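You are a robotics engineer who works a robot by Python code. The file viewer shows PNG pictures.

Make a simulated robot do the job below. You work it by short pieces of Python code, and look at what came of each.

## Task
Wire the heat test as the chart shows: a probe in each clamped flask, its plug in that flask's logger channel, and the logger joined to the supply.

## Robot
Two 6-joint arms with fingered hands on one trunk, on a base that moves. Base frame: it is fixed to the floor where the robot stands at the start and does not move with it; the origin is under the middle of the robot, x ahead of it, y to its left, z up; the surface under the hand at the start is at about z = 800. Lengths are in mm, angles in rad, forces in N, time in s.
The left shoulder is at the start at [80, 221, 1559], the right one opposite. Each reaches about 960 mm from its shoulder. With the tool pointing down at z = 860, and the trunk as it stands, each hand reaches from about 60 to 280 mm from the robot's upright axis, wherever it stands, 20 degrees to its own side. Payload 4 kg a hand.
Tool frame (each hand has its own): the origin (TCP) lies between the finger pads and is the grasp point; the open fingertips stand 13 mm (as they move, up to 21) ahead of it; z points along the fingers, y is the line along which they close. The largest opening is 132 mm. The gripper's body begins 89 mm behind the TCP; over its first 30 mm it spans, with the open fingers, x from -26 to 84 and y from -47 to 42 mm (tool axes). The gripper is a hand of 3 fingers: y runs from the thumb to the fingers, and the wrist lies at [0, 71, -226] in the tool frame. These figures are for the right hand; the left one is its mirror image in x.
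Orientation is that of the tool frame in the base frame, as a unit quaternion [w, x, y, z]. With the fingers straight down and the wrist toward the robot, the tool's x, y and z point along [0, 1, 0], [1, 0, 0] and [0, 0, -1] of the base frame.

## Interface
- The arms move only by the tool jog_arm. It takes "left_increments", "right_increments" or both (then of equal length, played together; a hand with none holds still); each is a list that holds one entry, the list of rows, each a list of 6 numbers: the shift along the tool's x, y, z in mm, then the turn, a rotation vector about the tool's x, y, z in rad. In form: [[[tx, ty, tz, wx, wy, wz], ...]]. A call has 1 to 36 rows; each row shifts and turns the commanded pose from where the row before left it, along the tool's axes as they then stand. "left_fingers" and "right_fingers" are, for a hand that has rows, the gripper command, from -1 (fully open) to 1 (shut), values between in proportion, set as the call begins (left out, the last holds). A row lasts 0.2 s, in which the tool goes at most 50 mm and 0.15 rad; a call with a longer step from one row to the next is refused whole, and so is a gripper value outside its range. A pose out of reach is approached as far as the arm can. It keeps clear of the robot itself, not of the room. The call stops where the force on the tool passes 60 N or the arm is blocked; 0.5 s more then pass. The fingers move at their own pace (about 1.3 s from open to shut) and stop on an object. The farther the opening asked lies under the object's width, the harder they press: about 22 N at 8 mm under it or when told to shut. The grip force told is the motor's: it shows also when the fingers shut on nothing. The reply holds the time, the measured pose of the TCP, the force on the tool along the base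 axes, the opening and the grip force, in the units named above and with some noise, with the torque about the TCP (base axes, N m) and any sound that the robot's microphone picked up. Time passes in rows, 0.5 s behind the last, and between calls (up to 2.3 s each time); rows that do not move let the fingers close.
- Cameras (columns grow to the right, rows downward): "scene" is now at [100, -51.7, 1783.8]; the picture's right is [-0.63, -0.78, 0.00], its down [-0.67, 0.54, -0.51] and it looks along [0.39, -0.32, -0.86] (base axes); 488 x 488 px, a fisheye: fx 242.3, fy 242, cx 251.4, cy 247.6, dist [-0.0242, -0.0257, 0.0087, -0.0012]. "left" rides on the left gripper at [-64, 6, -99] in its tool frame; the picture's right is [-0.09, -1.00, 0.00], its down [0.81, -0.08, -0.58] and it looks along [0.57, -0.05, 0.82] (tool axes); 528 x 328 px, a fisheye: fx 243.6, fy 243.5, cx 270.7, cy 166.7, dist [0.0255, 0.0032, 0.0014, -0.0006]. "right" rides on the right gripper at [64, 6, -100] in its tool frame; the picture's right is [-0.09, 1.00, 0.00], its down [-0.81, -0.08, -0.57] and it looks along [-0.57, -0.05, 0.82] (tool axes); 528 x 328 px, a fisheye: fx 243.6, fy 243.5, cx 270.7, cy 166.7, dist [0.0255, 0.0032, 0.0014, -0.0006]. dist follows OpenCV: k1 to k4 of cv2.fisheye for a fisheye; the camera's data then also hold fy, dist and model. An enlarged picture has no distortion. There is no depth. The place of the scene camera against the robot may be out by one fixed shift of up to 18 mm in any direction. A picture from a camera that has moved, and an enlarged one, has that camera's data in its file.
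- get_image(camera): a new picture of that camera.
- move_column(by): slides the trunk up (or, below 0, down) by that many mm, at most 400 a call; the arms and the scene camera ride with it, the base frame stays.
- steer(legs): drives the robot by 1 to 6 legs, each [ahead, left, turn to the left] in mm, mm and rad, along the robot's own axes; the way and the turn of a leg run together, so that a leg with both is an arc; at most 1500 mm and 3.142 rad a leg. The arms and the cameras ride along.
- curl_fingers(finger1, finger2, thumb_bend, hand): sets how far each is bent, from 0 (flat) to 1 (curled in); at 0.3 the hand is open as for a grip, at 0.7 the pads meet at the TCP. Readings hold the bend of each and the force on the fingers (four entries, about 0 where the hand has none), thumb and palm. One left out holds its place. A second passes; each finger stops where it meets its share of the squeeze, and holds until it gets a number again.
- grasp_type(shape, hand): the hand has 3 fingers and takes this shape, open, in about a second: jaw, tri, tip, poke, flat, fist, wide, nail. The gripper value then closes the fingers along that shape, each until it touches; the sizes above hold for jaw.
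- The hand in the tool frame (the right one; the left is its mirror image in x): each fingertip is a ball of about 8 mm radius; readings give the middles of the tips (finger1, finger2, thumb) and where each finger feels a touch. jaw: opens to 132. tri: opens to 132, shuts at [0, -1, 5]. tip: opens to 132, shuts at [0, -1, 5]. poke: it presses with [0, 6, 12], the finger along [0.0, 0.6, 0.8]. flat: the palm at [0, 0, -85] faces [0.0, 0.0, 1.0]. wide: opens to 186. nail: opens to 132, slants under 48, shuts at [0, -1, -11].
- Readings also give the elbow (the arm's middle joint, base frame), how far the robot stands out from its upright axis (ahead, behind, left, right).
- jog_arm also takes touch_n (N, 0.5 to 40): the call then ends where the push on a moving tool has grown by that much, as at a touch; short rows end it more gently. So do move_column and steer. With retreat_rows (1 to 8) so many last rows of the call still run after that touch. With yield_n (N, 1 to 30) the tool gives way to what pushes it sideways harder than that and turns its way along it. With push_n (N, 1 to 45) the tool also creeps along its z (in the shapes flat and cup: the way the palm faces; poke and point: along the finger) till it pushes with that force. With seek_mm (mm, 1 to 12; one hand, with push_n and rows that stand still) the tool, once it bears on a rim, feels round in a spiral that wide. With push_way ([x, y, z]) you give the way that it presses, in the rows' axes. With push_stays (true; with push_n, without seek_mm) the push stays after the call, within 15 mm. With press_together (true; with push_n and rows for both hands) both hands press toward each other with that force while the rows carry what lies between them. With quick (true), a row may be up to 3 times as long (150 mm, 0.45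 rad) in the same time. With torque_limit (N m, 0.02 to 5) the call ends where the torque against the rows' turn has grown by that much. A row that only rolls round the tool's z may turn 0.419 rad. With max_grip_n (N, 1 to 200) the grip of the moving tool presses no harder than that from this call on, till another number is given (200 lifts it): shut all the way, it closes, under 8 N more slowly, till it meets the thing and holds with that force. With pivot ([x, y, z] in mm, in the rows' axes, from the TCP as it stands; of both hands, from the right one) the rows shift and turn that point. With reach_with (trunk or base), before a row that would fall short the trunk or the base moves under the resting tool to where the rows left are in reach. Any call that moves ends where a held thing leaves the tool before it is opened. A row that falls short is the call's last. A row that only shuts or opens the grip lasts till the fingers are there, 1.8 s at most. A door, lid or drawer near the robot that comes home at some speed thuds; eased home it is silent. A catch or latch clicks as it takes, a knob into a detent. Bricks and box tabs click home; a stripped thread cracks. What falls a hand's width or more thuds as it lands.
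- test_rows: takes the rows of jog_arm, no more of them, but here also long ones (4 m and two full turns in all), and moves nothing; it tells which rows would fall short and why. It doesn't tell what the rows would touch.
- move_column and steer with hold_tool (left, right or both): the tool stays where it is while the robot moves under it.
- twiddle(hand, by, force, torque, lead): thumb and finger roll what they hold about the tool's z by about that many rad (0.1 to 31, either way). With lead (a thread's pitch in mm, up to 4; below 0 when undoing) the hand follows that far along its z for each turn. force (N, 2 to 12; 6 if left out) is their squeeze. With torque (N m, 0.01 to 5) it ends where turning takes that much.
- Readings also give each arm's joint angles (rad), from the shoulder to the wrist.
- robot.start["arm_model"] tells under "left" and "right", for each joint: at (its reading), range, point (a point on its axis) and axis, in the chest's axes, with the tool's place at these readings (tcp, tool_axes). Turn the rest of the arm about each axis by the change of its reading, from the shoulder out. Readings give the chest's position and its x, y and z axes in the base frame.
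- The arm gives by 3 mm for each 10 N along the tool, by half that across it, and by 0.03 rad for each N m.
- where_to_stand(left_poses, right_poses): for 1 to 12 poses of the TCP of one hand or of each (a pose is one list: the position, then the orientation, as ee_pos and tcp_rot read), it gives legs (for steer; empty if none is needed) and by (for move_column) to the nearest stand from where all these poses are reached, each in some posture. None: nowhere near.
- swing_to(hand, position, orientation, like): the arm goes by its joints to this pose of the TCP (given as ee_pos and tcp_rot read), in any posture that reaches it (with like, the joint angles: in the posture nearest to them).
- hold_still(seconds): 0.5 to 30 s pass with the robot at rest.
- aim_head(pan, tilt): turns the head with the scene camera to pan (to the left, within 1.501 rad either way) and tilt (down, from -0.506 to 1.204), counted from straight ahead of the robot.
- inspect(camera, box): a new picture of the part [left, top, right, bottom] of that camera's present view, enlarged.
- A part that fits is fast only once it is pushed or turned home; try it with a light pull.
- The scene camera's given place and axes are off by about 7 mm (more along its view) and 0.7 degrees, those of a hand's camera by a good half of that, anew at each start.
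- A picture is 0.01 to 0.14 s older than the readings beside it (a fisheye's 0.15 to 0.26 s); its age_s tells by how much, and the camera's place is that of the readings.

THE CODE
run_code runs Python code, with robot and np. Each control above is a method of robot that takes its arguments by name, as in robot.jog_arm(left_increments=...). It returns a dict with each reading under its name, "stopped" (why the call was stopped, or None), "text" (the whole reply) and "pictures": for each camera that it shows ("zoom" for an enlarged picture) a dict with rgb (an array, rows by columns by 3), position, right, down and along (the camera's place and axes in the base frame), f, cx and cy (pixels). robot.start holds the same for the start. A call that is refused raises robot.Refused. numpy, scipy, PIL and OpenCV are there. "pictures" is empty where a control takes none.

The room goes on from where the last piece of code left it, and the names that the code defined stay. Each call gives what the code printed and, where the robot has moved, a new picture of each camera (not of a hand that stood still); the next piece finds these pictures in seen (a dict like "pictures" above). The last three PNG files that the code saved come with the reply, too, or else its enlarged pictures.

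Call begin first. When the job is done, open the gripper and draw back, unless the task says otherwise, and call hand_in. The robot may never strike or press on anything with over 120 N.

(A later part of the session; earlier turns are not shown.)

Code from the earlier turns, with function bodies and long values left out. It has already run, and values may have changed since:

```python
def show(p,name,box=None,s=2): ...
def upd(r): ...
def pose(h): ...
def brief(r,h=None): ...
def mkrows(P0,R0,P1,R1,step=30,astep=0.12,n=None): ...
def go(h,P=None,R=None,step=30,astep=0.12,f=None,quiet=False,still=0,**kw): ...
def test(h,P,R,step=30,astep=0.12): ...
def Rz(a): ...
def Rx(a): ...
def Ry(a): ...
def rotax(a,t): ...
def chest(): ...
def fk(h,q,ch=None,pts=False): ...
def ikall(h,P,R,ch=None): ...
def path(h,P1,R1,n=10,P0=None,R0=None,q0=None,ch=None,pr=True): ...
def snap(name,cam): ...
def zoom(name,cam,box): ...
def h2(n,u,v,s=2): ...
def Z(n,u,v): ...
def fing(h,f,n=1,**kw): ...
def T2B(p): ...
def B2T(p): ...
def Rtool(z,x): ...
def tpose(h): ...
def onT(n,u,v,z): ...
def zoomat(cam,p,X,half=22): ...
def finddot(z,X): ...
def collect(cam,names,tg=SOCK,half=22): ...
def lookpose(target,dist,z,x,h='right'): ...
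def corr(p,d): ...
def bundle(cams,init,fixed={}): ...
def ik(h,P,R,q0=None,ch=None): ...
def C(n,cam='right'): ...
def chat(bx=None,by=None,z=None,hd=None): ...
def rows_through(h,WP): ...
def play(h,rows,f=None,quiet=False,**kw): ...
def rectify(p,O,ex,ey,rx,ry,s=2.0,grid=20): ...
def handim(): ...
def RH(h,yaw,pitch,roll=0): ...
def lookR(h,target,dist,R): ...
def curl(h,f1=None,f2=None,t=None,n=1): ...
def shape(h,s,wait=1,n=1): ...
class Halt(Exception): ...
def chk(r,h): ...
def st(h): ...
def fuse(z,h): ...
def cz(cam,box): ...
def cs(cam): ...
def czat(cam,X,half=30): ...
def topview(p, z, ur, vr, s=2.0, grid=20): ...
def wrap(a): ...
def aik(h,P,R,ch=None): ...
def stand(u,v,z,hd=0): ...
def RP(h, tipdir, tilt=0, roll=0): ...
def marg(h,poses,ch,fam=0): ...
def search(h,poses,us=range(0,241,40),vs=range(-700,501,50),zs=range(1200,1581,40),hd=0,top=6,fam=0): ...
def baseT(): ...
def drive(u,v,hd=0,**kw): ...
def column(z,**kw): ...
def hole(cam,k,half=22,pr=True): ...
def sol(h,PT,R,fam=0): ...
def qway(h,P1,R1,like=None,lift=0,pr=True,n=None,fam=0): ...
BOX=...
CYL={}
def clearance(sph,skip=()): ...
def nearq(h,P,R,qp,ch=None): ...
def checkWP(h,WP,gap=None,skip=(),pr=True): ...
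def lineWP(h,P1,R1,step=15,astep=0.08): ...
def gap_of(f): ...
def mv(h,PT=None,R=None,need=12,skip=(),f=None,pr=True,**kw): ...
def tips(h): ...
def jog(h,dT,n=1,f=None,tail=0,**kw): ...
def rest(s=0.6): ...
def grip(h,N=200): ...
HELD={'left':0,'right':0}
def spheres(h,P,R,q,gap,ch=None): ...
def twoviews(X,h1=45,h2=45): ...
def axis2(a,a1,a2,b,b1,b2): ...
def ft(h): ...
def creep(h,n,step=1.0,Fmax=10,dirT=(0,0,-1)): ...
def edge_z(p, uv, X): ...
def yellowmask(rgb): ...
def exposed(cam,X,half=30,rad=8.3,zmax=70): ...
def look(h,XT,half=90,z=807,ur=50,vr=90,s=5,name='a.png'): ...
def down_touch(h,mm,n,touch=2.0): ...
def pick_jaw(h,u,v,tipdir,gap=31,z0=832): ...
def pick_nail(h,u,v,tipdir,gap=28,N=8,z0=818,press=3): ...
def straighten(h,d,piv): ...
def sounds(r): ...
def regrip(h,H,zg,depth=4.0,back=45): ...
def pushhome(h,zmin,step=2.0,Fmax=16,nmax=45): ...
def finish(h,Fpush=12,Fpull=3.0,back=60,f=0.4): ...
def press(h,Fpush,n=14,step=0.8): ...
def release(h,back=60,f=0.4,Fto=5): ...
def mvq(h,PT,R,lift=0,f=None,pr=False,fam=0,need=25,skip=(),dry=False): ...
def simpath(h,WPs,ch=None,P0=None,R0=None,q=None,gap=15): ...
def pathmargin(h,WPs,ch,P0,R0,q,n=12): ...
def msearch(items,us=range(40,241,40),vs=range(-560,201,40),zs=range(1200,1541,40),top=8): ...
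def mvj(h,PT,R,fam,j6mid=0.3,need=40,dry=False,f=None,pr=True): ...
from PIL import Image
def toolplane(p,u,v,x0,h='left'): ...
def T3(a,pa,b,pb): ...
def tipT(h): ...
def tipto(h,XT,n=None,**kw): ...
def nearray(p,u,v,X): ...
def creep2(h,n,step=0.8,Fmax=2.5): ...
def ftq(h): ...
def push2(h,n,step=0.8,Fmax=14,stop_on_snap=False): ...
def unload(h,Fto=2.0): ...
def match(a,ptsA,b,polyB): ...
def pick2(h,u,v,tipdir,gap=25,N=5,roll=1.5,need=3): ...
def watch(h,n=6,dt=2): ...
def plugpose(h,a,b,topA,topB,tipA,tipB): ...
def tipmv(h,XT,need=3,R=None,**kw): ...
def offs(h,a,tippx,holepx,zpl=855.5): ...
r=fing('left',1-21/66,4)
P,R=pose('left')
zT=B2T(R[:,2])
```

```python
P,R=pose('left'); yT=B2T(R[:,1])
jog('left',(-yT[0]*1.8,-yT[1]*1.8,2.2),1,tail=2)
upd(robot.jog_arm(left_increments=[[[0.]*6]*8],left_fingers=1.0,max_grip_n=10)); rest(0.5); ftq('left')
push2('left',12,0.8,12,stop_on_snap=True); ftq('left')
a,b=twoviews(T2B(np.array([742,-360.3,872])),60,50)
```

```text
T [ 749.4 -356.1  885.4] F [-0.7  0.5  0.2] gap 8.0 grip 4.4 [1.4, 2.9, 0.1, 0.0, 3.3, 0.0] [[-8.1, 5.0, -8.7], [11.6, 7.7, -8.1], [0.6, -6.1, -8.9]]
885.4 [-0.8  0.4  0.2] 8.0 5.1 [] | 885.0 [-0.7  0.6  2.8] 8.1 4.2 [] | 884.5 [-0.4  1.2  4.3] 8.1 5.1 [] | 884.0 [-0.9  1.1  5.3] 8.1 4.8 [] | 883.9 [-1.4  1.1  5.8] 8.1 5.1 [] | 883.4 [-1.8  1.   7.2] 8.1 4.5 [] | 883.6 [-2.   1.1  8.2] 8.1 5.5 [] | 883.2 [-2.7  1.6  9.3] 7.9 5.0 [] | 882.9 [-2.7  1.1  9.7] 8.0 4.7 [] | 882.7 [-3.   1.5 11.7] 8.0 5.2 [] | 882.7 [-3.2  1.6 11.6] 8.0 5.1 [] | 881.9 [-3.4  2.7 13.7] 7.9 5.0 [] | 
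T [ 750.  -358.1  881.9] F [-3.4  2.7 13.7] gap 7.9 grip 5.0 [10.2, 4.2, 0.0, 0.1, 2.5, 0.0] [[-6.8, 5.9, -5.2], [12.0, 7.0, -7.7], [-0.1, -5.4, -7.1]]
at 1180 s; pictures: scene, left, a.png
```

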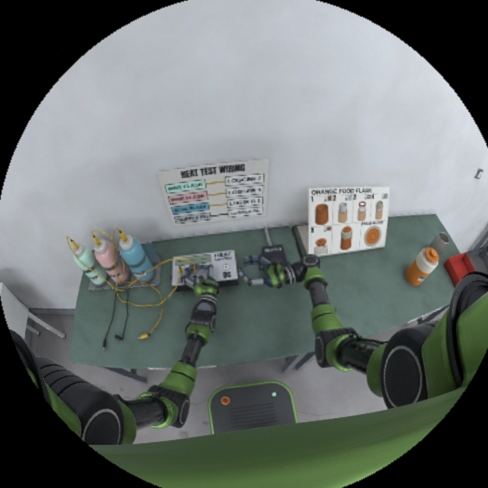

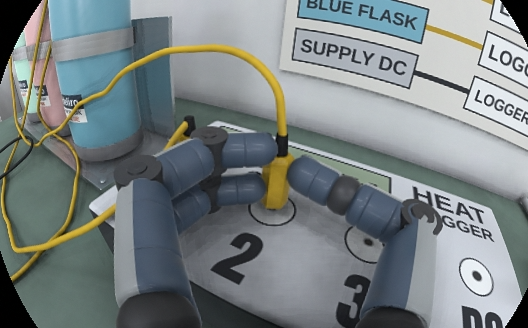

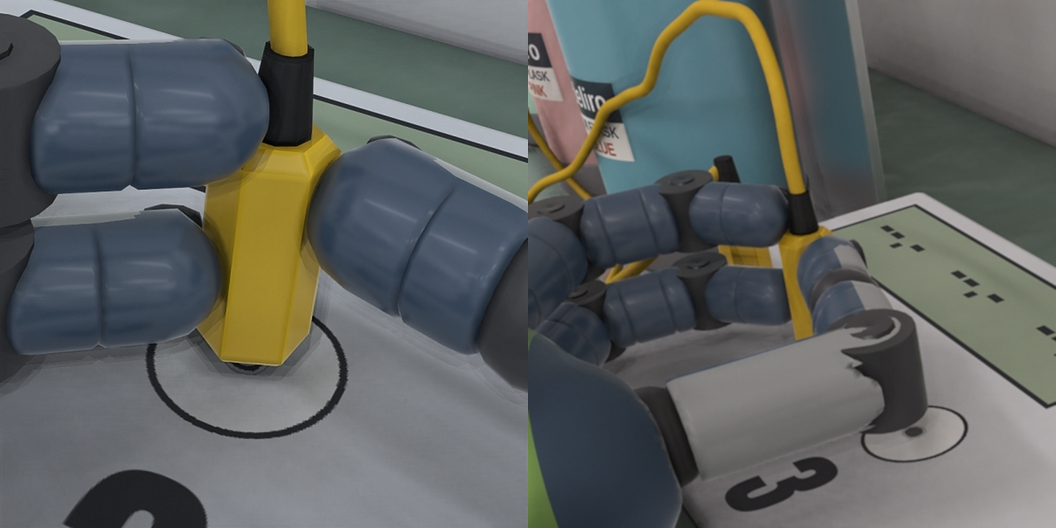

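```python
r=jog('left',(-1.6,0.9,0),2,tail=3); print(sounds(r)); ftq('left')
if not sounds(r): push2('left',6,0.7,17,stop_on_snap=True); ftq('left')
a,b=twoviews(T2B(np.array([742,-360.3,872])),60,50)
```

```text
['heard: snap']
T [ 749.  -355.9  878.5] F [-2.6  0.9  9.3] gap 7.6 grip 4.6 [6.4, 3.0, 0.1, 0.0, 2.9, 0.0] [[-6.8, 4.7, -7.0], [10.8, 6.7, -7.7], [-0.1, -7.3, -8.1]]
at 1181 s; pictures: scene, a.png
```

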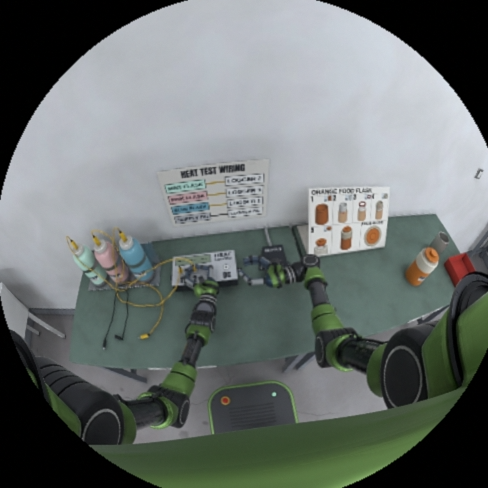

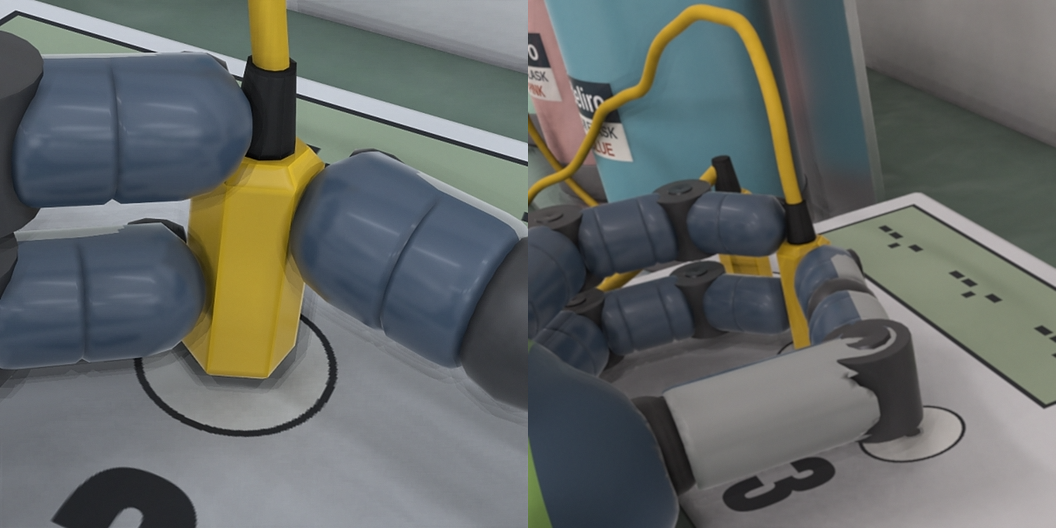

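```python
jog('left',(-0.8,0,0),1,tail=1)
push2('left',7,0.8,13); ftq('left')
unload('left',4)
r=fing('left',1-22/66,4); print(sounds(r))
P,R=pose('left'); zT=B2T(R[:,2]); 
r=jog('left',(-zT[0]*45,-zT[1]*45,3),5,tail=2); print(sounds(r)); HELD['left']=0; st('left')
CYL['plug2']=(742,-360,8,896)
a,b=twoviews(T2B(np.array([742,-340,872])),90,50)
```

```text
878.9 [-1.6  1.   8.3] 7.7 5.0 [] | 878.2 [-0.5  0.6  8.1] 6.8 4.9 [] | 878.1 [-0.7 -0.1  9.5] 6.8 4.8 [] | 878.0 [-0.7  0.5 11.9] 6.9 5.4 [] | 878.0 [-3.4  0.5 13.4] 6.8 4.9 [] | 
T [ 748.2 -356.5  878. ] F [-3.4  0.5 13.4] gap 6.8 grip 4.9 [13.0, 3.4, 0.0, 0.1, 2.8, 0.0] [[-6.9, 5.0, -4.6], [11.9, 7.9, -7.9], [0.2, -5.9, -8.4]]
T [ 748.  -356.4  878.1] F [-2.4 -1.9  3.8] gap 6.3 grip 4.9 [4.1, 2.5, 0.1, 0.1, 3.9, 0.1] [[-6.6, 5.2, -6.6], [10.7, 6.1, -8.4], [-0.2, -6.5, -8.2]]
[]
[]
left T [ 706.2 -373.7  880.3] F [-0.9  0.1  0.4] gap 21.6 grip 0.1 J [-0.401, -0.099, 0.0, 1.316, 0.354, 0.386, 1.225] ch 1408.8 t 1194.0
at 1194 s; pictures: scene, left, a.png
```

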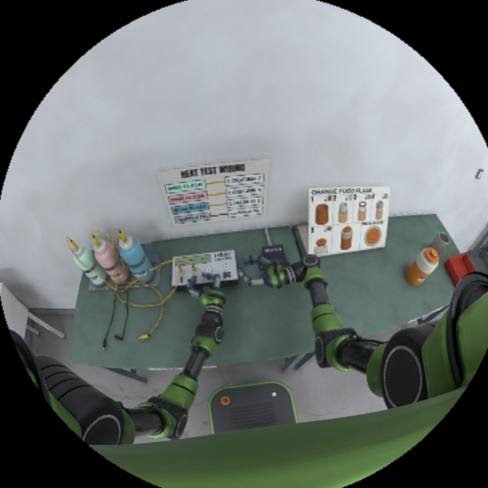

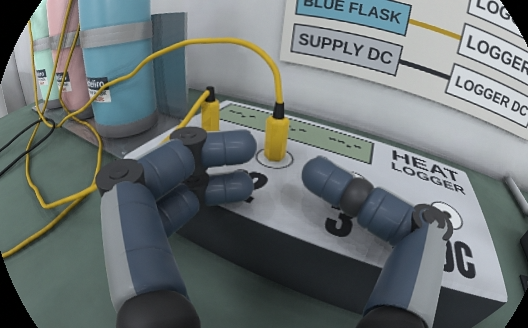

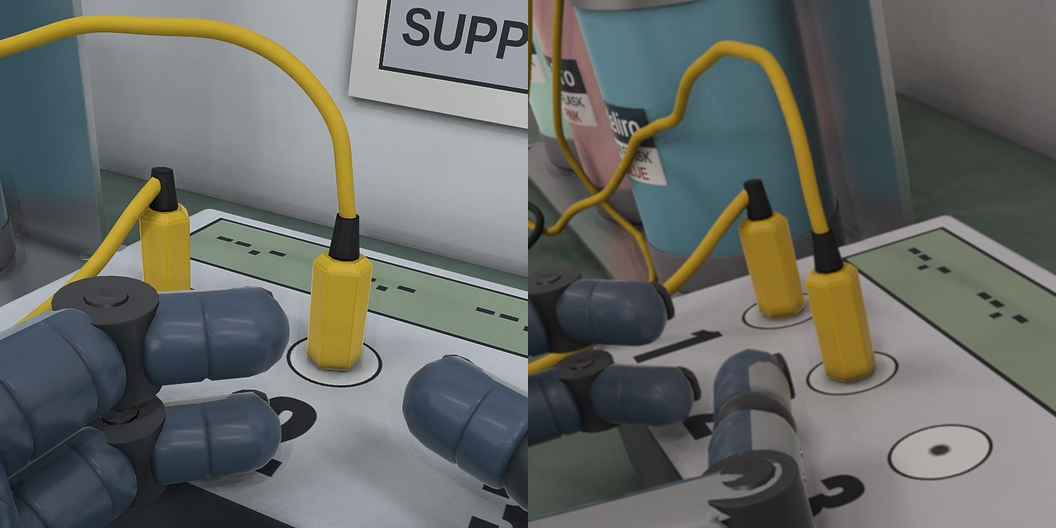

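```python
mv('left',(650,-400,900),RH('left',25,0),need=3,step=15)
mv('left',(600,-400,980),RH('left',25,0),need=12,step=20)
rest(0.5)
pz=cz('scene',[80,230,200,360]); Image.fromarray(pz['rgb']).resize((pz['rgb'].shape[1]*2,pz['rgb'].shape[0]*2),Image.LANCZOS).save('b.png')
pz=cz('left',[0,60,160,260]); Image.fromarray(pz['rgb']).save('a.png')
```

```text
clear (10.2, 'tip', 'logger', 0) jointmargin 0.28 jump 0.1
left T [ 649.8 -399.7  898. ] F [0.7 0.6 0.8] gap 21.7 grip 0.0 J [-0.574, -0.222, 0.0, 1.494, 0.803, 0.429, 0.81] ch 1408.8 t 1195.5
clear (46.0, 'wrist', 'table', 0) jointmargin 0.3 jump 0.09
left T [ 600.8 -400.6  982.6] F [ 0.6 -0.5  0. ] gap 21.7 grip 0.0 J [-0.691, -0.393, 0.0, 1.885, 1.405, 0.428, 0.19] ch 1408.6 t 1196.9
at 1197 s; pictures: scene, left, b.png, a.png
```

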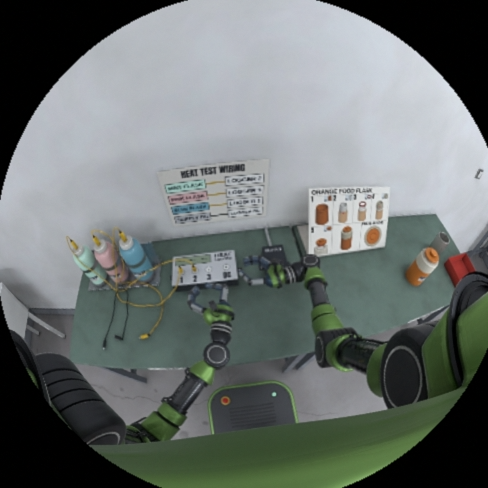

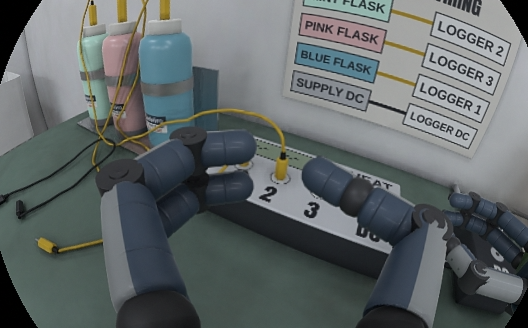

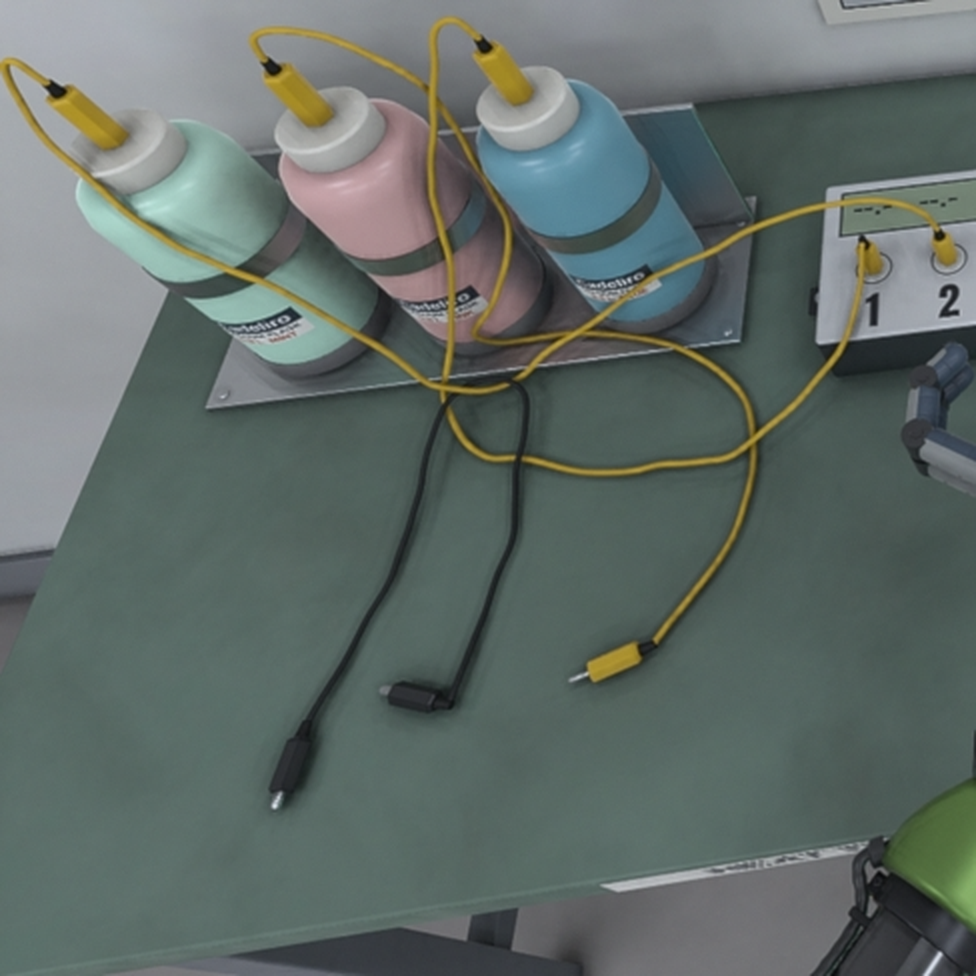

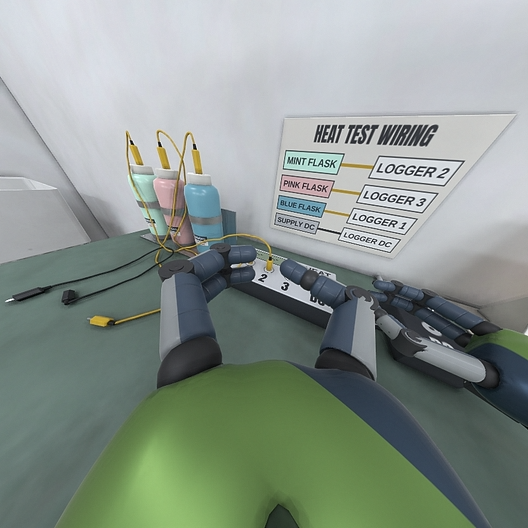

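```python
for bv in (-400,-330,-260,-190,-120):
  for bu in (108,):
    ch=stand(bu,bv,1408)
    out=[]
    for PT,R in [((497,-135,798),RP('right',105)),((497,-135,900),RP('right',105)),((640,-400,940),RH('right',15,0)),((748,-414,876),RH('right',15,0))]:
        s=aik('right',T2B(np.array(PT,float)),R,ch)
        out.append([(np.round(q[[0,3,4,5,6]],1).tolist(),round(float(m),2)) for q,m in s if m>-0.2])
    print(bu,bv); [print('    ',o) for o in out]
```

```text
108 -400
     [([-1.1, 1.1, -0.6, -1.1, -2.1], 0.78), ([-1.1, 1.1, 2.6, 1.1, 1.0], 0.29)]
     [([-1.1, 1.4, -0.5, -1.3, -2.3], 0.68), ([-1.1, 1.4, 2.6, 1.3, 0.8], 0.23)]
     [([-0.4, 1.7, 1.8, -0.6, -0.3], 0.52), ([-0.4, 1.7, -1.3, 0.6, 2.8], 0.16)]
     [([-0.2, 1.1, 2.0, -0.8, -0.5], 0.71), ([-0.2, 1.1, -1.2, 0.8, 2.6], 0.4)]
108 -330
     [([-1.0, 1.4, -0.5, -1.1, -2.3], 0.74), ([-1.0, 1.4, 2.6, 1.1, 0.9], 0.24)]
     [([-1.0, 1.6, -0.5, -1.4, -2.4], 0.59), ([-1.0, 1.6, 2.7, 1.4, 0.7], 0.19)]
     [([-0.1, 1.7, 1.7, -0.9, -0.2], 0.77), ([-0.1, 1.7, -1.4, 0.9, 2.9], 0.1)]
     [([-0.0, 1.1, 1.8, -1.0, -0.5], 0.84), ([-0.0, 1.1, -1.3, 1.0, 2.7], 0.32)]
108 -260
     [([-0.9, 1.6, -0.5, -1.1, -2.4], 0.63), ([-0.9, 1.6, 2.7, 1.1, 0.8], 0.18)]
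     [([-0.9, 1.8, -0.4, -1.4, -2.5], 0.49), ([-0.9, 1.8, 2.7, 1.4, 0.6], 0.14)]
     [([0.2, 1.7, 1.7, -1.1, -0.2], 0.86), ([0.2, 1.7, -1.5, 1.1, 2.9], 0.06)]
     [([0.2, 1.1, 1.7, -1.2, -0.4], 0.82), ([0.2, 1.1, -1.4, 1.2, 2.7], 0.27)]
108 -190
     [([-0.8, 1.7, -0.4, -1.1, -2.5], 0.5), ([-0.8, 1.7, 2.7, 1.1, 0.6], 0.11)]
     [([-0.8, 2.0, -0.4, -1.4, -2.6], 0.38), ([-0.8, 2.0, 2.8, 1.4, 0.5], 0.07)]
     [([0.4, 1.6, 1.6, -1.4, -0.2], 0.62), ([0.4, 1.6, -1.5, 1.4, 3.0], 0.03)]
     [([0.3, 1.1, 1.7, -1.3, -0.4], 0.69), ([0.3, 1.1, -1.5, 1.3, 2.7], 0.26)]
108 -120
     [([-0.7, 1.8, -0.3, -1.0, -2.7], 0.33), ([-0.7, 1.8, 2.8, 1.0, 0.5], 0.02)]
     [([-0.7, 2.1, -0.3, -1.3, -2.8], 0.24), ([-0.7, 2.1, 2.9, 1.3, 0.4], -0.02)]
     [([0.6, 1.6, 1.6, -1.6, -0.2], 0.42), ([0.6, 1.6, -1.6, 1.6, 3.0], 0.02)]
     [([0.5, 0.9, 1.6, -1.5, -0.4], 0.54), ([0.5, 0.9, -1.5, 1.5, 2.7], 0.28)]
at 1197 s; pictures: none, as the robot has not moved
```

```python
mv('right',(630,-590,1020),RH('right',45,5),need=12)
for PT,R in [((560,-90,1150),RH('left',35,15)),((560,-120,1150),RH('left',20,30))]:
    print([(np.round(q,2).tolist(),round(float(m),2)) for q,m in aik('left',T2B(np.array(PT,float)),R,chat())])
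    for fam in (0,1):
        try: mvq('left',PT,R,fam=fam,dry=True)
        except Exception as e: print('ERR',e)
```

```text
clear (54.8, 'fpr', 'supply', 0) jointmargin 0.18 jump 0.1
right T [ 629.7 -590.2 1018.7] F [ 1.   0.7 -0.1] gap 29.0 grip 0.2 J [0.218, -0.117, 0.0, 1.822, 1.522, -1.705, 0.183] ch 1408.6 t 1199.8
[([0.67, -0.37, 0.0, 2.54, 0.89, -1.1, 1.03], 0.02), ([0.67, -0.37, 0.0, 2.54, -2.25, 1.1, -2.11], 0.02)]
clear (85.9, 'tkn', 'otherarm', 0) jointmargin -0.08 jump 0.1
clear (90.8, 'tkn', 'otherarm', 0) jointmargin 0.02 jump 0.1
[([0.76, -0.15, 0.0, 2.57, 1.03, -1.63, 1.26], -0.0), ([0.76, -0.15, 0.0, 2.57, -2.11, 1.63, -1.88], -0.0)]
clear (77.5, 'tkn', 'otherarm', 0) jointmargin -0.06 jump 0.11
clear (93.2, 'tkn', 'otherarm', 0) jointmargin -0.0 jump 0.1
at 1200 s; pictures: scene, right
```

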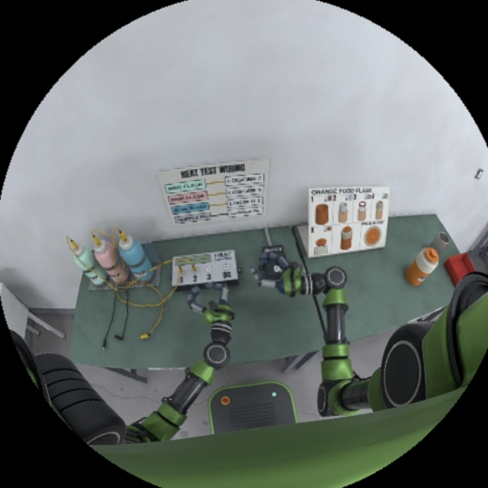

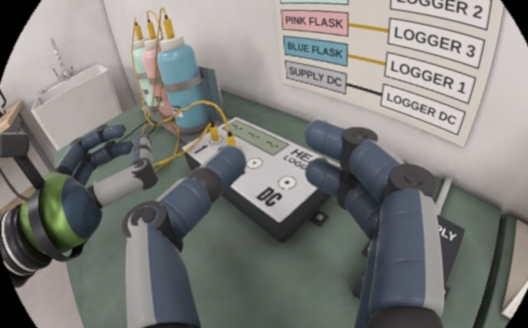

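```python
ch=stand(108,-380,1408)
for PT,R in [((600,160,1080),RH('left',20,10)),((600,120,1080),RH('left',-10,10)),((600,80,1080),RH('left',-30,10)),((600,-240,910),RH('left',-50,5)),((600,-240,920),RH('left',-40,10)),((600,-100,1000),RH('left',-40,10))]:
    print(PT,[(np.round(q,2).tolist(),round(float(m),2)) for q,m in aik('left',T2B(np.array(PT,float)),R,ch)])
st('left')
```

```text
(600, 160, 1080) [([1.04, -0.03, 0.0, 1.96, 1.38, -1.46, 0.5], 0.55), ([1.04, -0.03, 0.0, 1.96, -1.76, 1.46, -2.64], 0.36)]
(600, 120, 1080) [([1.08, 0.18, 0.0, 1.71, 1.56, -1.98, 0.41], 0.03), ([1.08, 0.18, 0.0, 1.71, -1.58, 1.98, -2.73], 0.03)]
(600, 80, 1080) [([1.01, 0.3, 0.0, 1.54, 1.62, -2.25, 0.36], -0.24), ([1.01, 0.3, 0.0, 1.54, -1.52, 2.25, -2.78], -0.24)]
(600, -240, 910) [([0.4, -0.03, 0.0, 1.41, 1.42, -1.95, -0.18], 0.05), ([0.4, -0.03, 0.0, 1.41, -1.72, 1.95, 2.96], 0.04)]
(600, -240, 920) [([0.38, -0.16, 0.0, 1.63, 1.41, -1.77, -0.02], 0.24), ([0.38, -0.16, 0.0, 1.63, -1.73, 1.77, 3.12], -0.12)]
(600, -100, 1000) [([0.72, 0.02, 0.0, 1.68, 1.49, -2.14, 0.18], -0.13), ([0.72, 0.02, 0.0, 1.68, -1.65, 2.14, -2.96], -0.13)]
left T [ 601.2 -400.7  982.6] F [-0.5 -0.8 -0.4] gap 21.7 grip 0.0 J [-0.691, -0.391, 0.0, 1.883, 1.4, 0.428, 0.194] ch 1408.6 t 1199.8
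at 1200 s; pictures: none, as the robot has not moved
```

```python
BOX['cables']=([680,-380,800],[800,160,960]); BOX['cables2']=([700,-180,800],[830,200,1190])
mv('left',(570,-380,1040),RH('left',25,5),need=12)
mvq('left',(590,35,1080),RH('left',20,10),fam=0,dry=True,pr=True)
```

```text
clear (84.3, 'tkn', 'otherarm', 0) jointmargin 0.31 jump 0.13
left T [ 569. -381. 1038.] F [ 0.  -0.6  0.3] gap 21.7 grip 0.1 J [-0.71, -0.506, 0.0, 2.178, 1.927, 0.473, -0.311] ch 1408.6 t 1201.0
q1 [ 1.053 -0.04   0.     1.975  1.388 -1.476  0.497] margin 0.53
   3 tcp [ 617. -350. 1071.] wrist [ 383. -380. 1062.] z [ 0.91  0.42 -0.  ] cam [-0.05  0.12  0.99]
   6 tcp [ 655. -306. 1101.] wrist [ 423. -332. 1068.] z [0.91 0.4  0.08] cam [-0.16  0.16  0.98]
   9 tcp [ 681. -251. 1123.] wrist [ 450. -270. 1075.] z [0.92 0.37 0.14] cam [-0.21  0.15  0.97]
   12 tcp [ 691. -186. 1132.] wrist [ 459. -197. 1084.] z [0.93 0.34 0.16] cam [-0.2   0.11  0.97]
   15 tcp [ 682. -115. 1127.] wrist [ 448. -120. 1094.] z [0.94 0.32 0.11] cam [-0.14  0.07  0.99]
   18 tcp [ 650.  -39. 1109.] wrist [ 414.  -43. 1106.] z [ 0.95  0.31 -0.  ] cam [-0.01  0.05  1.  ]
   21 tcp [ 590.   35. 1080.] wrist [ 357.   26. 1119.] z [ 0.93  0.34 -0.17] cam [0.16 0.06 0.98]
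clear (6.2, 'tip', 'cables2', 12) jointmargin -0.1 jump 0.17
at 1201 s; pictures: scene, left
```

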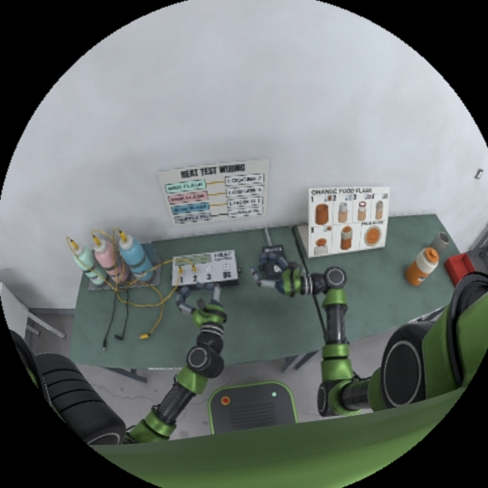

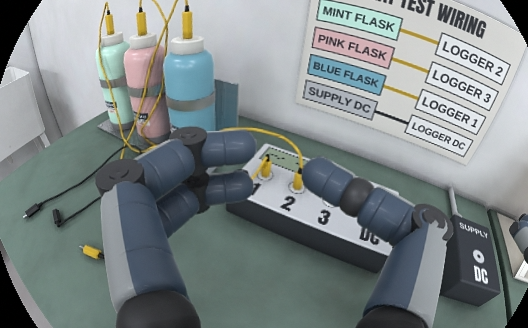

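```python
mvq('left',(580,-220,1040),RH('left',20,10),fam=0,need=25)
mv('left',(590,35,1080),RH('left',20,10),need=25)
drive(108,-380); print(baseT()); st('left'); st('right')
```

```text
clear (115.8, 'tkn', 'otherarm', 0) jointmargin -0.1 jump 0.11
["left hand out of reach, approached as far as the arm can: row 12 (row 12: the arm would meet the robot's body; short by 9.0 mm and 0.035 rad)"]
left t 1203.8 pos [541.0, -339.3, 1060.4] q [0.674, -0.072, 0.734, 0.045] F [0.3, 0.2, 0.4] M [-0.01, 0.04, 0.01] gap 21.7 grip 0.1 J [0.218, -0.572, 0.0, 2.267, 1.309, -0.606, 0.367]
Traceback (most recent call last):
  File "code204", line 1, in <module>
    mvq('left',(580,-220,1040),RH('left',20,10),fam=0,need=25)
    ~~~^^^^^^^^^^^^^^^^^^^^^^^^^^^^^^^^^^^^^^^^^^^^^^^^^^^^^^^
  File "code101", line 7, in mvq
    r=play(h,rows_through(h,WP),f=f,quiet=True);chk(r,h);st(h);return r
                                                ~~~^^^^^
  File "code43", line 5, in chk
    brief(r,h);raise Halt([l for l in r['text'].split('\n') if 'reach' in l or 'stop' in l.lower()])
               ^^^^^^^^^^^^^^^^^^^^^^^^^^^^^^^^^^^^^^^^^^^^^^^^^^^^^^^^^^^^^^^^^^^^^^^^^^^^^^^^^^^^^
Halt: ["left hand out of reach, approached as far as the arm can: row 12 (row 12: the arm would meet the robot's body; short by 9.0 mm and 0.035 rad)"]
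at 1204 s; pictures: scene, left
```

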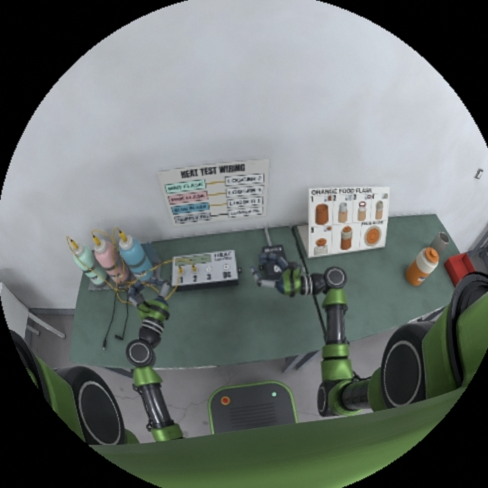

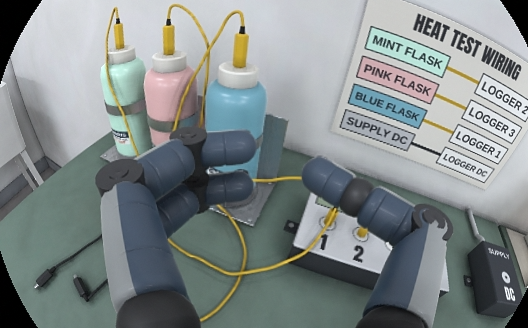

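```python
mv('left',(615,-130,1070),RH('left',20,10),need=25)
mv('left',(590,35,1080),RH('left',20,10),need=25)
drive(108,-380); print(baseT()); st('left'); st('right')
```

```text
clear (79.7, 'tip', 'cables2', 7) jointmargin 0.31 jump 0.07
Traceback (most recent call last):
  File "code205", line 1, in <module>
    mv('left',(615,-130,1070),RH('left',20,10),need=25)
    ~~^^^^^^^^^^^^^^^^^^^^^^^^^^^^^^^^^^^^^^^^^^^^^^^^^
  File "code57", line 53, in mv
    return _mv(h,B2T(P),R,f=f,pr=pr,**kw)
  File "code43", line 12, in mv
    if 'every row is in reach' not in t: raise Halt(t)
                                         ^^^^^^^^^^^^^
Halt: left hand would fall short: row 1, 2, 3, 4 (row 1: the arm would meet the robot's body; short by 28.0 mm and 0.017 rad; another posture of the arm reaches the last pose; with reach_with the robot looks for a place from which the rows are in reach)
left fingertips at the last pose, as now bent (base frame): [[570.0, -218.0, 1082.0], [566.0, -219.0, 1059.0], [574.0, -257.0, 1071.0]]
at 1204 s; pictures: scene
```

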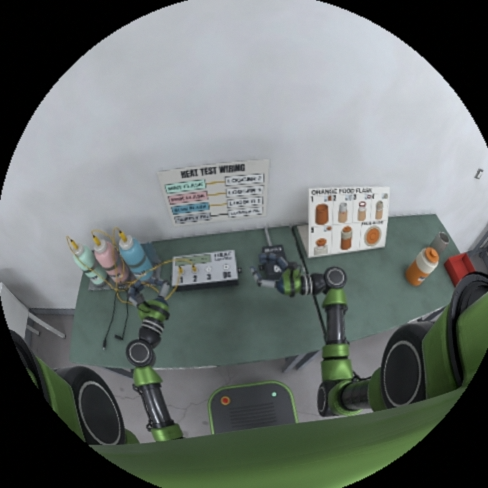

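```python
st('left')
P,R=pose('left')
mv('left',B2T(P)+np.array([45,0,10]),R,need=20)
mv('left',(635,-130,1075),RH('left',20,10),need=25)
mv('left',(590,35,1080),RH('left',20,10),need=25)
drive(108,-380); print(baseT()); st('left'); st('right')
```

```text
left T [ 591.8 -239.9 1060.4] F [0.3 0.2 0.4] gap 21.7 grip 0.1 J [0.218, -0.572, 0.0, 2.267, 1.309, -0.606, 0.367] ch 1408.7 t 1203.8
clear (82.9, 'tip', 'cables2', 3) jointmargin 0.32 jump 0.07
left T [ 635.  -242.  1070.1] F [0.3 0.2 0.2] gap 21.7 grip 0.0 J [0.164, -0.445, 0.0, 2.224, 1.155, -0.581, 0.541] ch 1408.7 t 1204.7
clear (59.7, 'tip', 'cables2', 7) jointmargin 0.35 jump 0.06
Traceback (most recent call last):
  File "code206", line 4, in <module>
    mv('left',(635,-130,1075),RH('left',20,10),need=25)
    ~~^^^^^^^^^^^^^^^^^^^^^^^^^^^^^^^^^^^^^^^^^^^^^^^^^
  File "code57", line 53, in mv
    return _mv(h,B2T(P),R,f=f,pr=pr,**kw)
  File "code43", line 12, in mv
    if 'every row is in reach' not in t: raise Halt(t)
                                         ^^^^^^^^^^^^^
Halt: left hand would fall short: row 2, 3, 4 (row 2: the arm would meet the robot's body; short by 28.0 mm and 0.017 rad; another posture of the arm reaches the last pose; with reach_with the robot looks for a place from which the rows are in reach)
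left fingertips at the last pose, as now bent (base frame): [[592.0, -219.0, 1088.0], [588.0, -220.0, 1064.0], [596.0, -258.0, 1076.0]]
at 1205 s; pictures: scene, left
```

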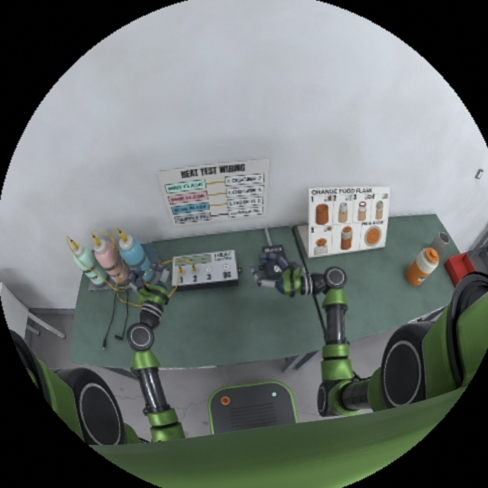

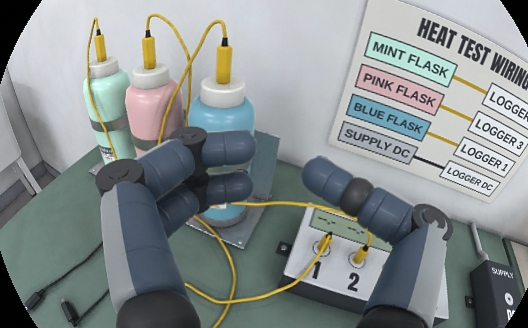

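```python
for PT,R in [((620,-240,1000),RH('left',20,45)),((610,-130,1000),RH('left',20,45)),((590,35,1030),RH('left',20,35))]:
    print(PT,[(np.round(q,2).tolist(),round(float(m),2)) for q,m in aik('left',T2B(np.array(PT,float)),R,chat())][:1])
mv('left',(620,-240,1010),RH('left',20,45),need=20)
mv('left',(610,-130,1010),RH('left',20,45),need=20)
mv('left',(590,35,1060),RH('left',20,30),need=25)
drive(108,-380); print(baseT()); st('left'); st('right')
```

```text
(620, -240, 1000) [([0.21, -0.24, 0.0, 2.29, 0.63, -1.26, 1.47], 0.28)]
(610, -130, 1000) [([0.58, -0.14, 0.0, 2.2, 0.85, -1.49, 1.23], 0.36)]
(590, 35, 1030) [([0.99, 0.07, 0.0, 1.97, 1.11, -1.67, 0.9], 0.34)]
clear (74.9, 'tip', 'cables', 8) jointmargin 0.24 jump 0.19
left T [ 620.7 -238.9 1009.6] F [ 0.3 -0.1 -0.1] gap 21.7 grip 0.2 J [0.218, -0.236, 0.0, 2.32, 0.634, -1.297, 1.485] ch 1407.2 t 1206.4
clear (75.1, 'tip', 'cables', 0) jointmargin 0.26 jump 0.05
left T [ 609.4 -128.3 1010.4] F [-0.2 -0.4 -1.1] gap 21.7 grip 0.0 J [0.597, -0.143, 0.0, 2.238, 0.867, -1.522, 1.239] ch 1407.2 t 1207.7
clear (84.1, 'tmid', 'cables2', 0) jointmargin 0.35 jump 0.04
left T [ 592.9   36.5 1060.9] F [-1.3  0.7  0.1] gap 21.7 grip 0.0 J [1.016, 0.063, 0.0, 2.028, 1.168, -1.663, 0.887] ch 1408.5 t 1209.5
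base [ 102.2 -381.1    0.2] None
(np.float64(102.23957165791391), np.float64(-381.1183149459053), np.float64(0.1751259237498406))
left T [ 592.9  161.3 1058.3] F [-0.7 -0.1 -0.1] gap 21.7 grip 0.1 J [1.014, 0.061, 0.0, 2.033, 1.164, -1.663, 0.887] ch 1408.0 t 1211.2
right T [ 629.9 -462.3 1020. ] F [ 0.4 -0.3 -1.3] gap 29.0 grip 0.1 J [0.218, -0.117, 0.0, 1.824, 1.522, -1.705, 0.183] ch 1408.0 t 1211.2
at 1211 s; pictures: scene, right, left
```

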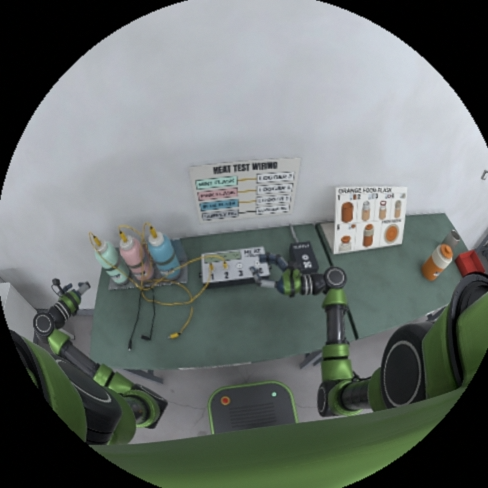

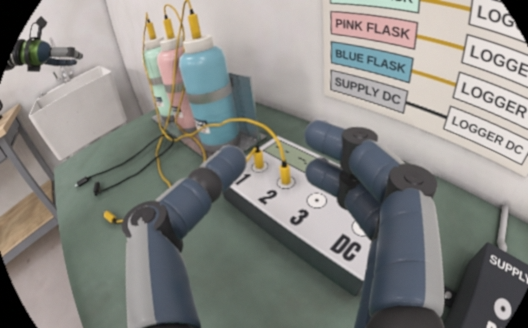

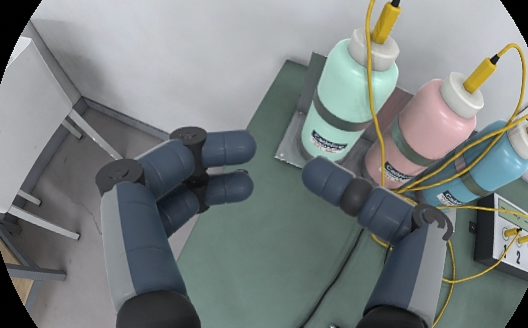

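```python
mv('right',(610,-400,1020),RH('right',25,10),need=20)
mvq('right',(500,-150,930),RP('right',105),fam=1,dry=True,pr=True)
```

```text
clear (76.4, 'tip', 'cables', 4) jointmargin 0.42 jump 0.16
right T [ 610.3 -402.2 1021.6] F [-0.3 -0.2 -0.4] gap 29.0 grip 0.1 J [-0.162, -0.346, 0.0, 2.08, 1.304, -1.019, 0.393] ch 1410.1 t 1212.3
q1 [-1.047  0.349  0.     1.58   2.664  1.415  0.739] margin 0.2
   3 tcp [ 654. -390. 1057.] wrist [ 461. -527. 1064.] z [ 0.94  0.32 -0.1 ] cam [ 0.16 -0.17  0.97]
   6 tcp [ 689. -380. 1077.] wrist [ 479. -489. 1068.] z [ 0.97  0.21 -0.1 ] cam [ 0.18 -0.41  0.89]
   9 tcp [ 714. -366. 1077.] wrist [ 492. -446. 1075.] z [ 0.98  0.11 -0.19] cam [ 0.21 -0.62  0.76]
   12 tcp [ 727. -343. 1060.] wrist [ 498. -400. 1084.] z [ 0.94  0.05 -0.34] cam [ 0.25 -0.77  0.58]
   15 tcp [ 721. -309. 1029.] wrist [ 498. -351. 1095.] z [ 0.85  0.03 -0.53] cam [ 0.28 -0.88  0.39]
   18 tcp [ 693. -266.  991.] wrist [ 490. -301. 1109.] z [ 0.69  0.04 -0.72] cam [ 0.29 -0.93  0.22]
   21 tcp [ 639. -218.  957.] wrist [ 475. -250. 1125.] z [ 0.46  0.05 -0.88] cam [ 0.28 -0.96  0.09]
   24 tcp [ 562. -173.  935.] wrist [ 452. -200. 1143.] z [ 0.19  0.04 -0.98] cam [ 0.26 -0.97  0.01]
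   26 tcp [ 500. -150.  930.] wrist [ 432. -168. 1156.] z [-0.  0. -1.] cam [ 0.26 -0.97 -0.  ]
clear (2.8, 'tip', 'cables', 17) jointmargin -0.09 jump 0.1
at 1212 s; pictures: scene, right
```

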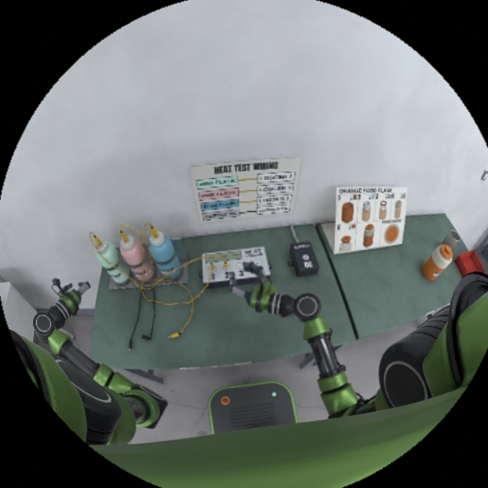

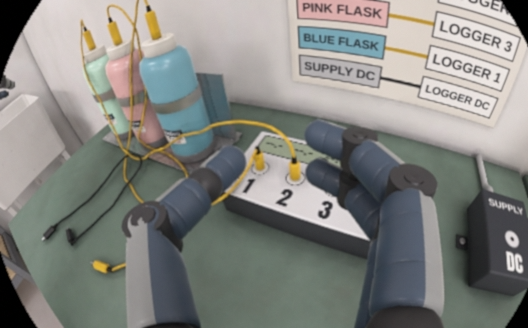

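```python
mvq('right',(490,-370,960),RP('right',100),fam=1,dry=True,pr=True)
mvq('right',(490,-370,960),RP('right',100),fam=1,need=30)
mv('right',(500,-150,900),RP('right',105),need=20)
upd(robot.grasp_type(shape='nail',hand='right')); fing('right',1-25/66,5); rest(0.5)
r=look('right',np.array([497,-135,807]),half=90,z=807,ur=90,vr=90,s=4)
```

```text
q1 [-0.742 -0.069  0.     2.206  2.789  1.527  0.475] margin 0.07
   3 tcp [ 643. -413. 1077.] wrist [ 445. -542. 1075.] z [ 0.96  0.28 -0.05] cam [ 0.1  -0.18  0.98]
   6 tcp [ 667. -432. 1113.] wrist [ 450. -522. 1088.] z [ 0.99  0.12 -0.02] cam [ 0.07 -0.41  0.91]
   9 tcp [ 682. -453. 1125.] wrist [ 452. -502. 1102.] z [ 1.   -0.03 -0.09] cam [ 0.05 -0.62  0.78]
   12 tcp [ 688. -468. 1114.] wrist [ 452. -482. 1115.] z [ 0.96 -0.13 -0.24] cam [ 0.05 -0.78  0.63]
   15 tcp [ 682. -469. 1085.] wrist [ 450. -461. 1129.] z [ 0.88 -0.17 -0.44] cam [ 0.06 -0.89  0.46]
   18 tcp [ 661. -455. 1046.] wrist [ 445. -441. 1143.] z [ 0.75 -0.15 -0.65] cam [ 0.07 -0.95  0.3 ]
   21 tcp [ 621. -429. 1006.] wrist [ 439. -421. 1157.] z [ 0.55 -0.09 -0.83] cam [ 0.09 -0.98  0.16]
   24 tcp [ 563. -397.  975.] wrist [ 431. -401. 1171.] z [ 0.29 -0.03 -0.96] cam [ 0.12 -0.99  0.06]
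   27 tcp [ 490. -370.  960.] wrist [ 420. -382. 1186.] z [-0.  0. -1.] cam [ 0.17 -0.98 -0.  ]
clear (69.1, 'tip', 'cables', 21) jointmargin -0.09 jump 0.1
clear (69.1, 'tip', 'cables', 21) jointmargin -0.09 jump 0.1
right T [ 490.6 -376.6  953.7] F [-0.5  0.5  0.6] gap 29.0 grip 0.1 J [-0.757, -0.094, 0.0, 2.218, 2.759, 1.508, 0.463] ch 1410.1 t 1218.8
clear (87.0, 'tip', 'table', 15) jointmargin 0.11 jump 0.05
right T [ 498.1 -149.8  901.7] F [-1.  -0.1  0.2] gap 29.0 grip 0.0 J [-1.063, 0.326, 0.0, 1.541, 2.648, 1.368, 0.787] ch 1408.3 t 1221.0
at 1225 s; pictures: scene, right, a.png
```

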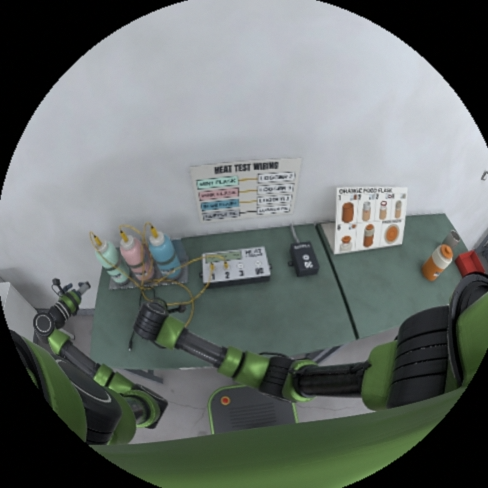

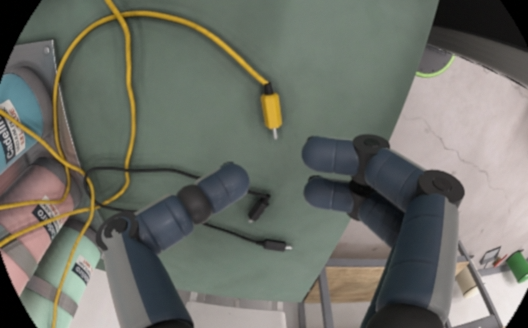

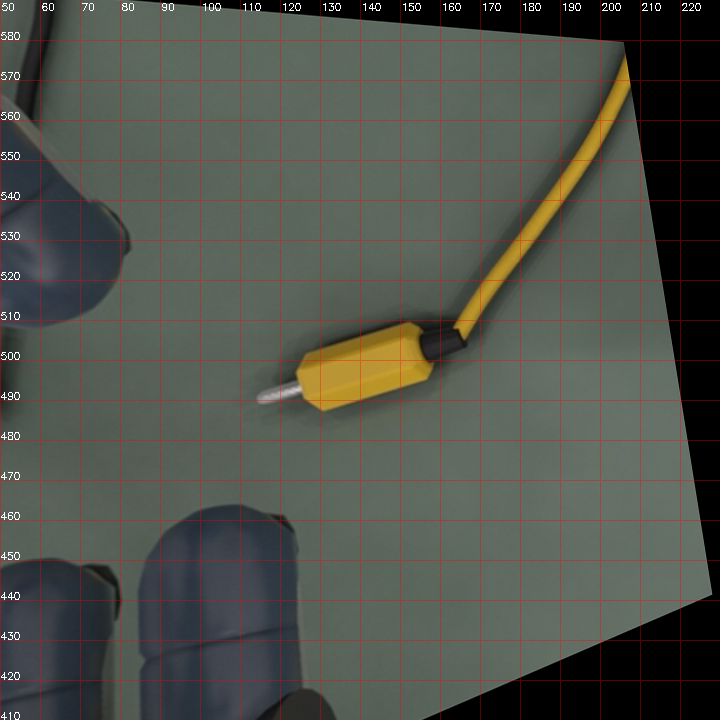

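```python
pick2('right',498.4,-141.9,107,roll=1.2)
jog('right',(0,0,4.5),2,tail=2); ftq('right')
watch('right',4,2)
p=cz('right',[200,100,340,240]); Image.fromarray(p['rgb']).save('a.png')
```

```text
clear (16.6, 'tip', 'table', 5) jointmargin 0.2 jump 0.05
right T [ 500.5 -140.7  813. ] F [-0.3 -0.1 -0.5] gap 25.1 grip 0.0 J [-1.056, 0.34, 0.0, 1.265, 2.641, 1.126, 0.86] ch 1408.3 t 1226.6
touch right T [ 498.6 -142.7  798.2] F [-0.5  0.4  0.6] gap 25.3 grip 0.0 J [-1.059, 0.339, 0.0, 1.225, 2.628, 1.087, 0.888] ch 1408.3 t 1230.7
T [ 498.5 -142.8  798.5] F [ 0.1 -0.3  2.8] gap 24.9 grip 0.0 [0.0, 0.0, 0.1, 0.1, 2.7, 0.0] [None, None, [-0.7, -20.3, -0.5]]
T [ 498.7 -142.7  797.8] F [-0.3  0.4  2.4] gap 10.4 grip 4.6 [2.7, 2.6, 0.0, 0.0, 6.1, 0.0] [[10.4, 7.0, -8.0], [-12.2, 7.1, -7.8], [0.4, -7.4, -8.3]]
[[12.4, 12.8, -11.4], [-12.6, 13.3, -11.2], [0.8, -14.1, -12.8]]
T [ 498.7 -143.3  799.4] F [-0.1  0.3 -0.2] gap 10.0 grip 5.2 [1.8, 1.7, 0.0, 0.0, 3.5, 0.0] [[10.9, 7.5, -8.2], [-12.0, 7.0, -7.7], [-0.4, -7.4, -7.7]]
1237.2 10.0 5.4 [1.8, 1.6, 0.1, 0.0, 3.3, 0.0] [[10.8, 6.9, -8.1], [-11.6, 6.8, -7.8], [0.1, -7.7, -8.5]]
1239.2 10.0 5.1 [1.8, 1.7, 0.1, 0.0, 3.4, 0.0] [[10.8, 7.3, -8.0], [-12.3, 7.4, -8.1], [-0.3, -9.0, -8.0]]
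1241.2 10.0 5.3 [1.8, 1.8, 0.0, 0.1, 3.5, 0.0] [[11.1, 7.2, -7.6], [-12.0, 7.5, -8.1], [0.3, -8.3, -7.4]]
1243.2 10.0 5.0 [1.8, 1.8, 0.0, 0.1, 3.5, 0.0] [[10.0, 7.3, -7.6], [-12.0, 7.2, -7.8], [0.6, -8.7, -8.1]]
at 1243 s; pictures: scene, right, a.png
```

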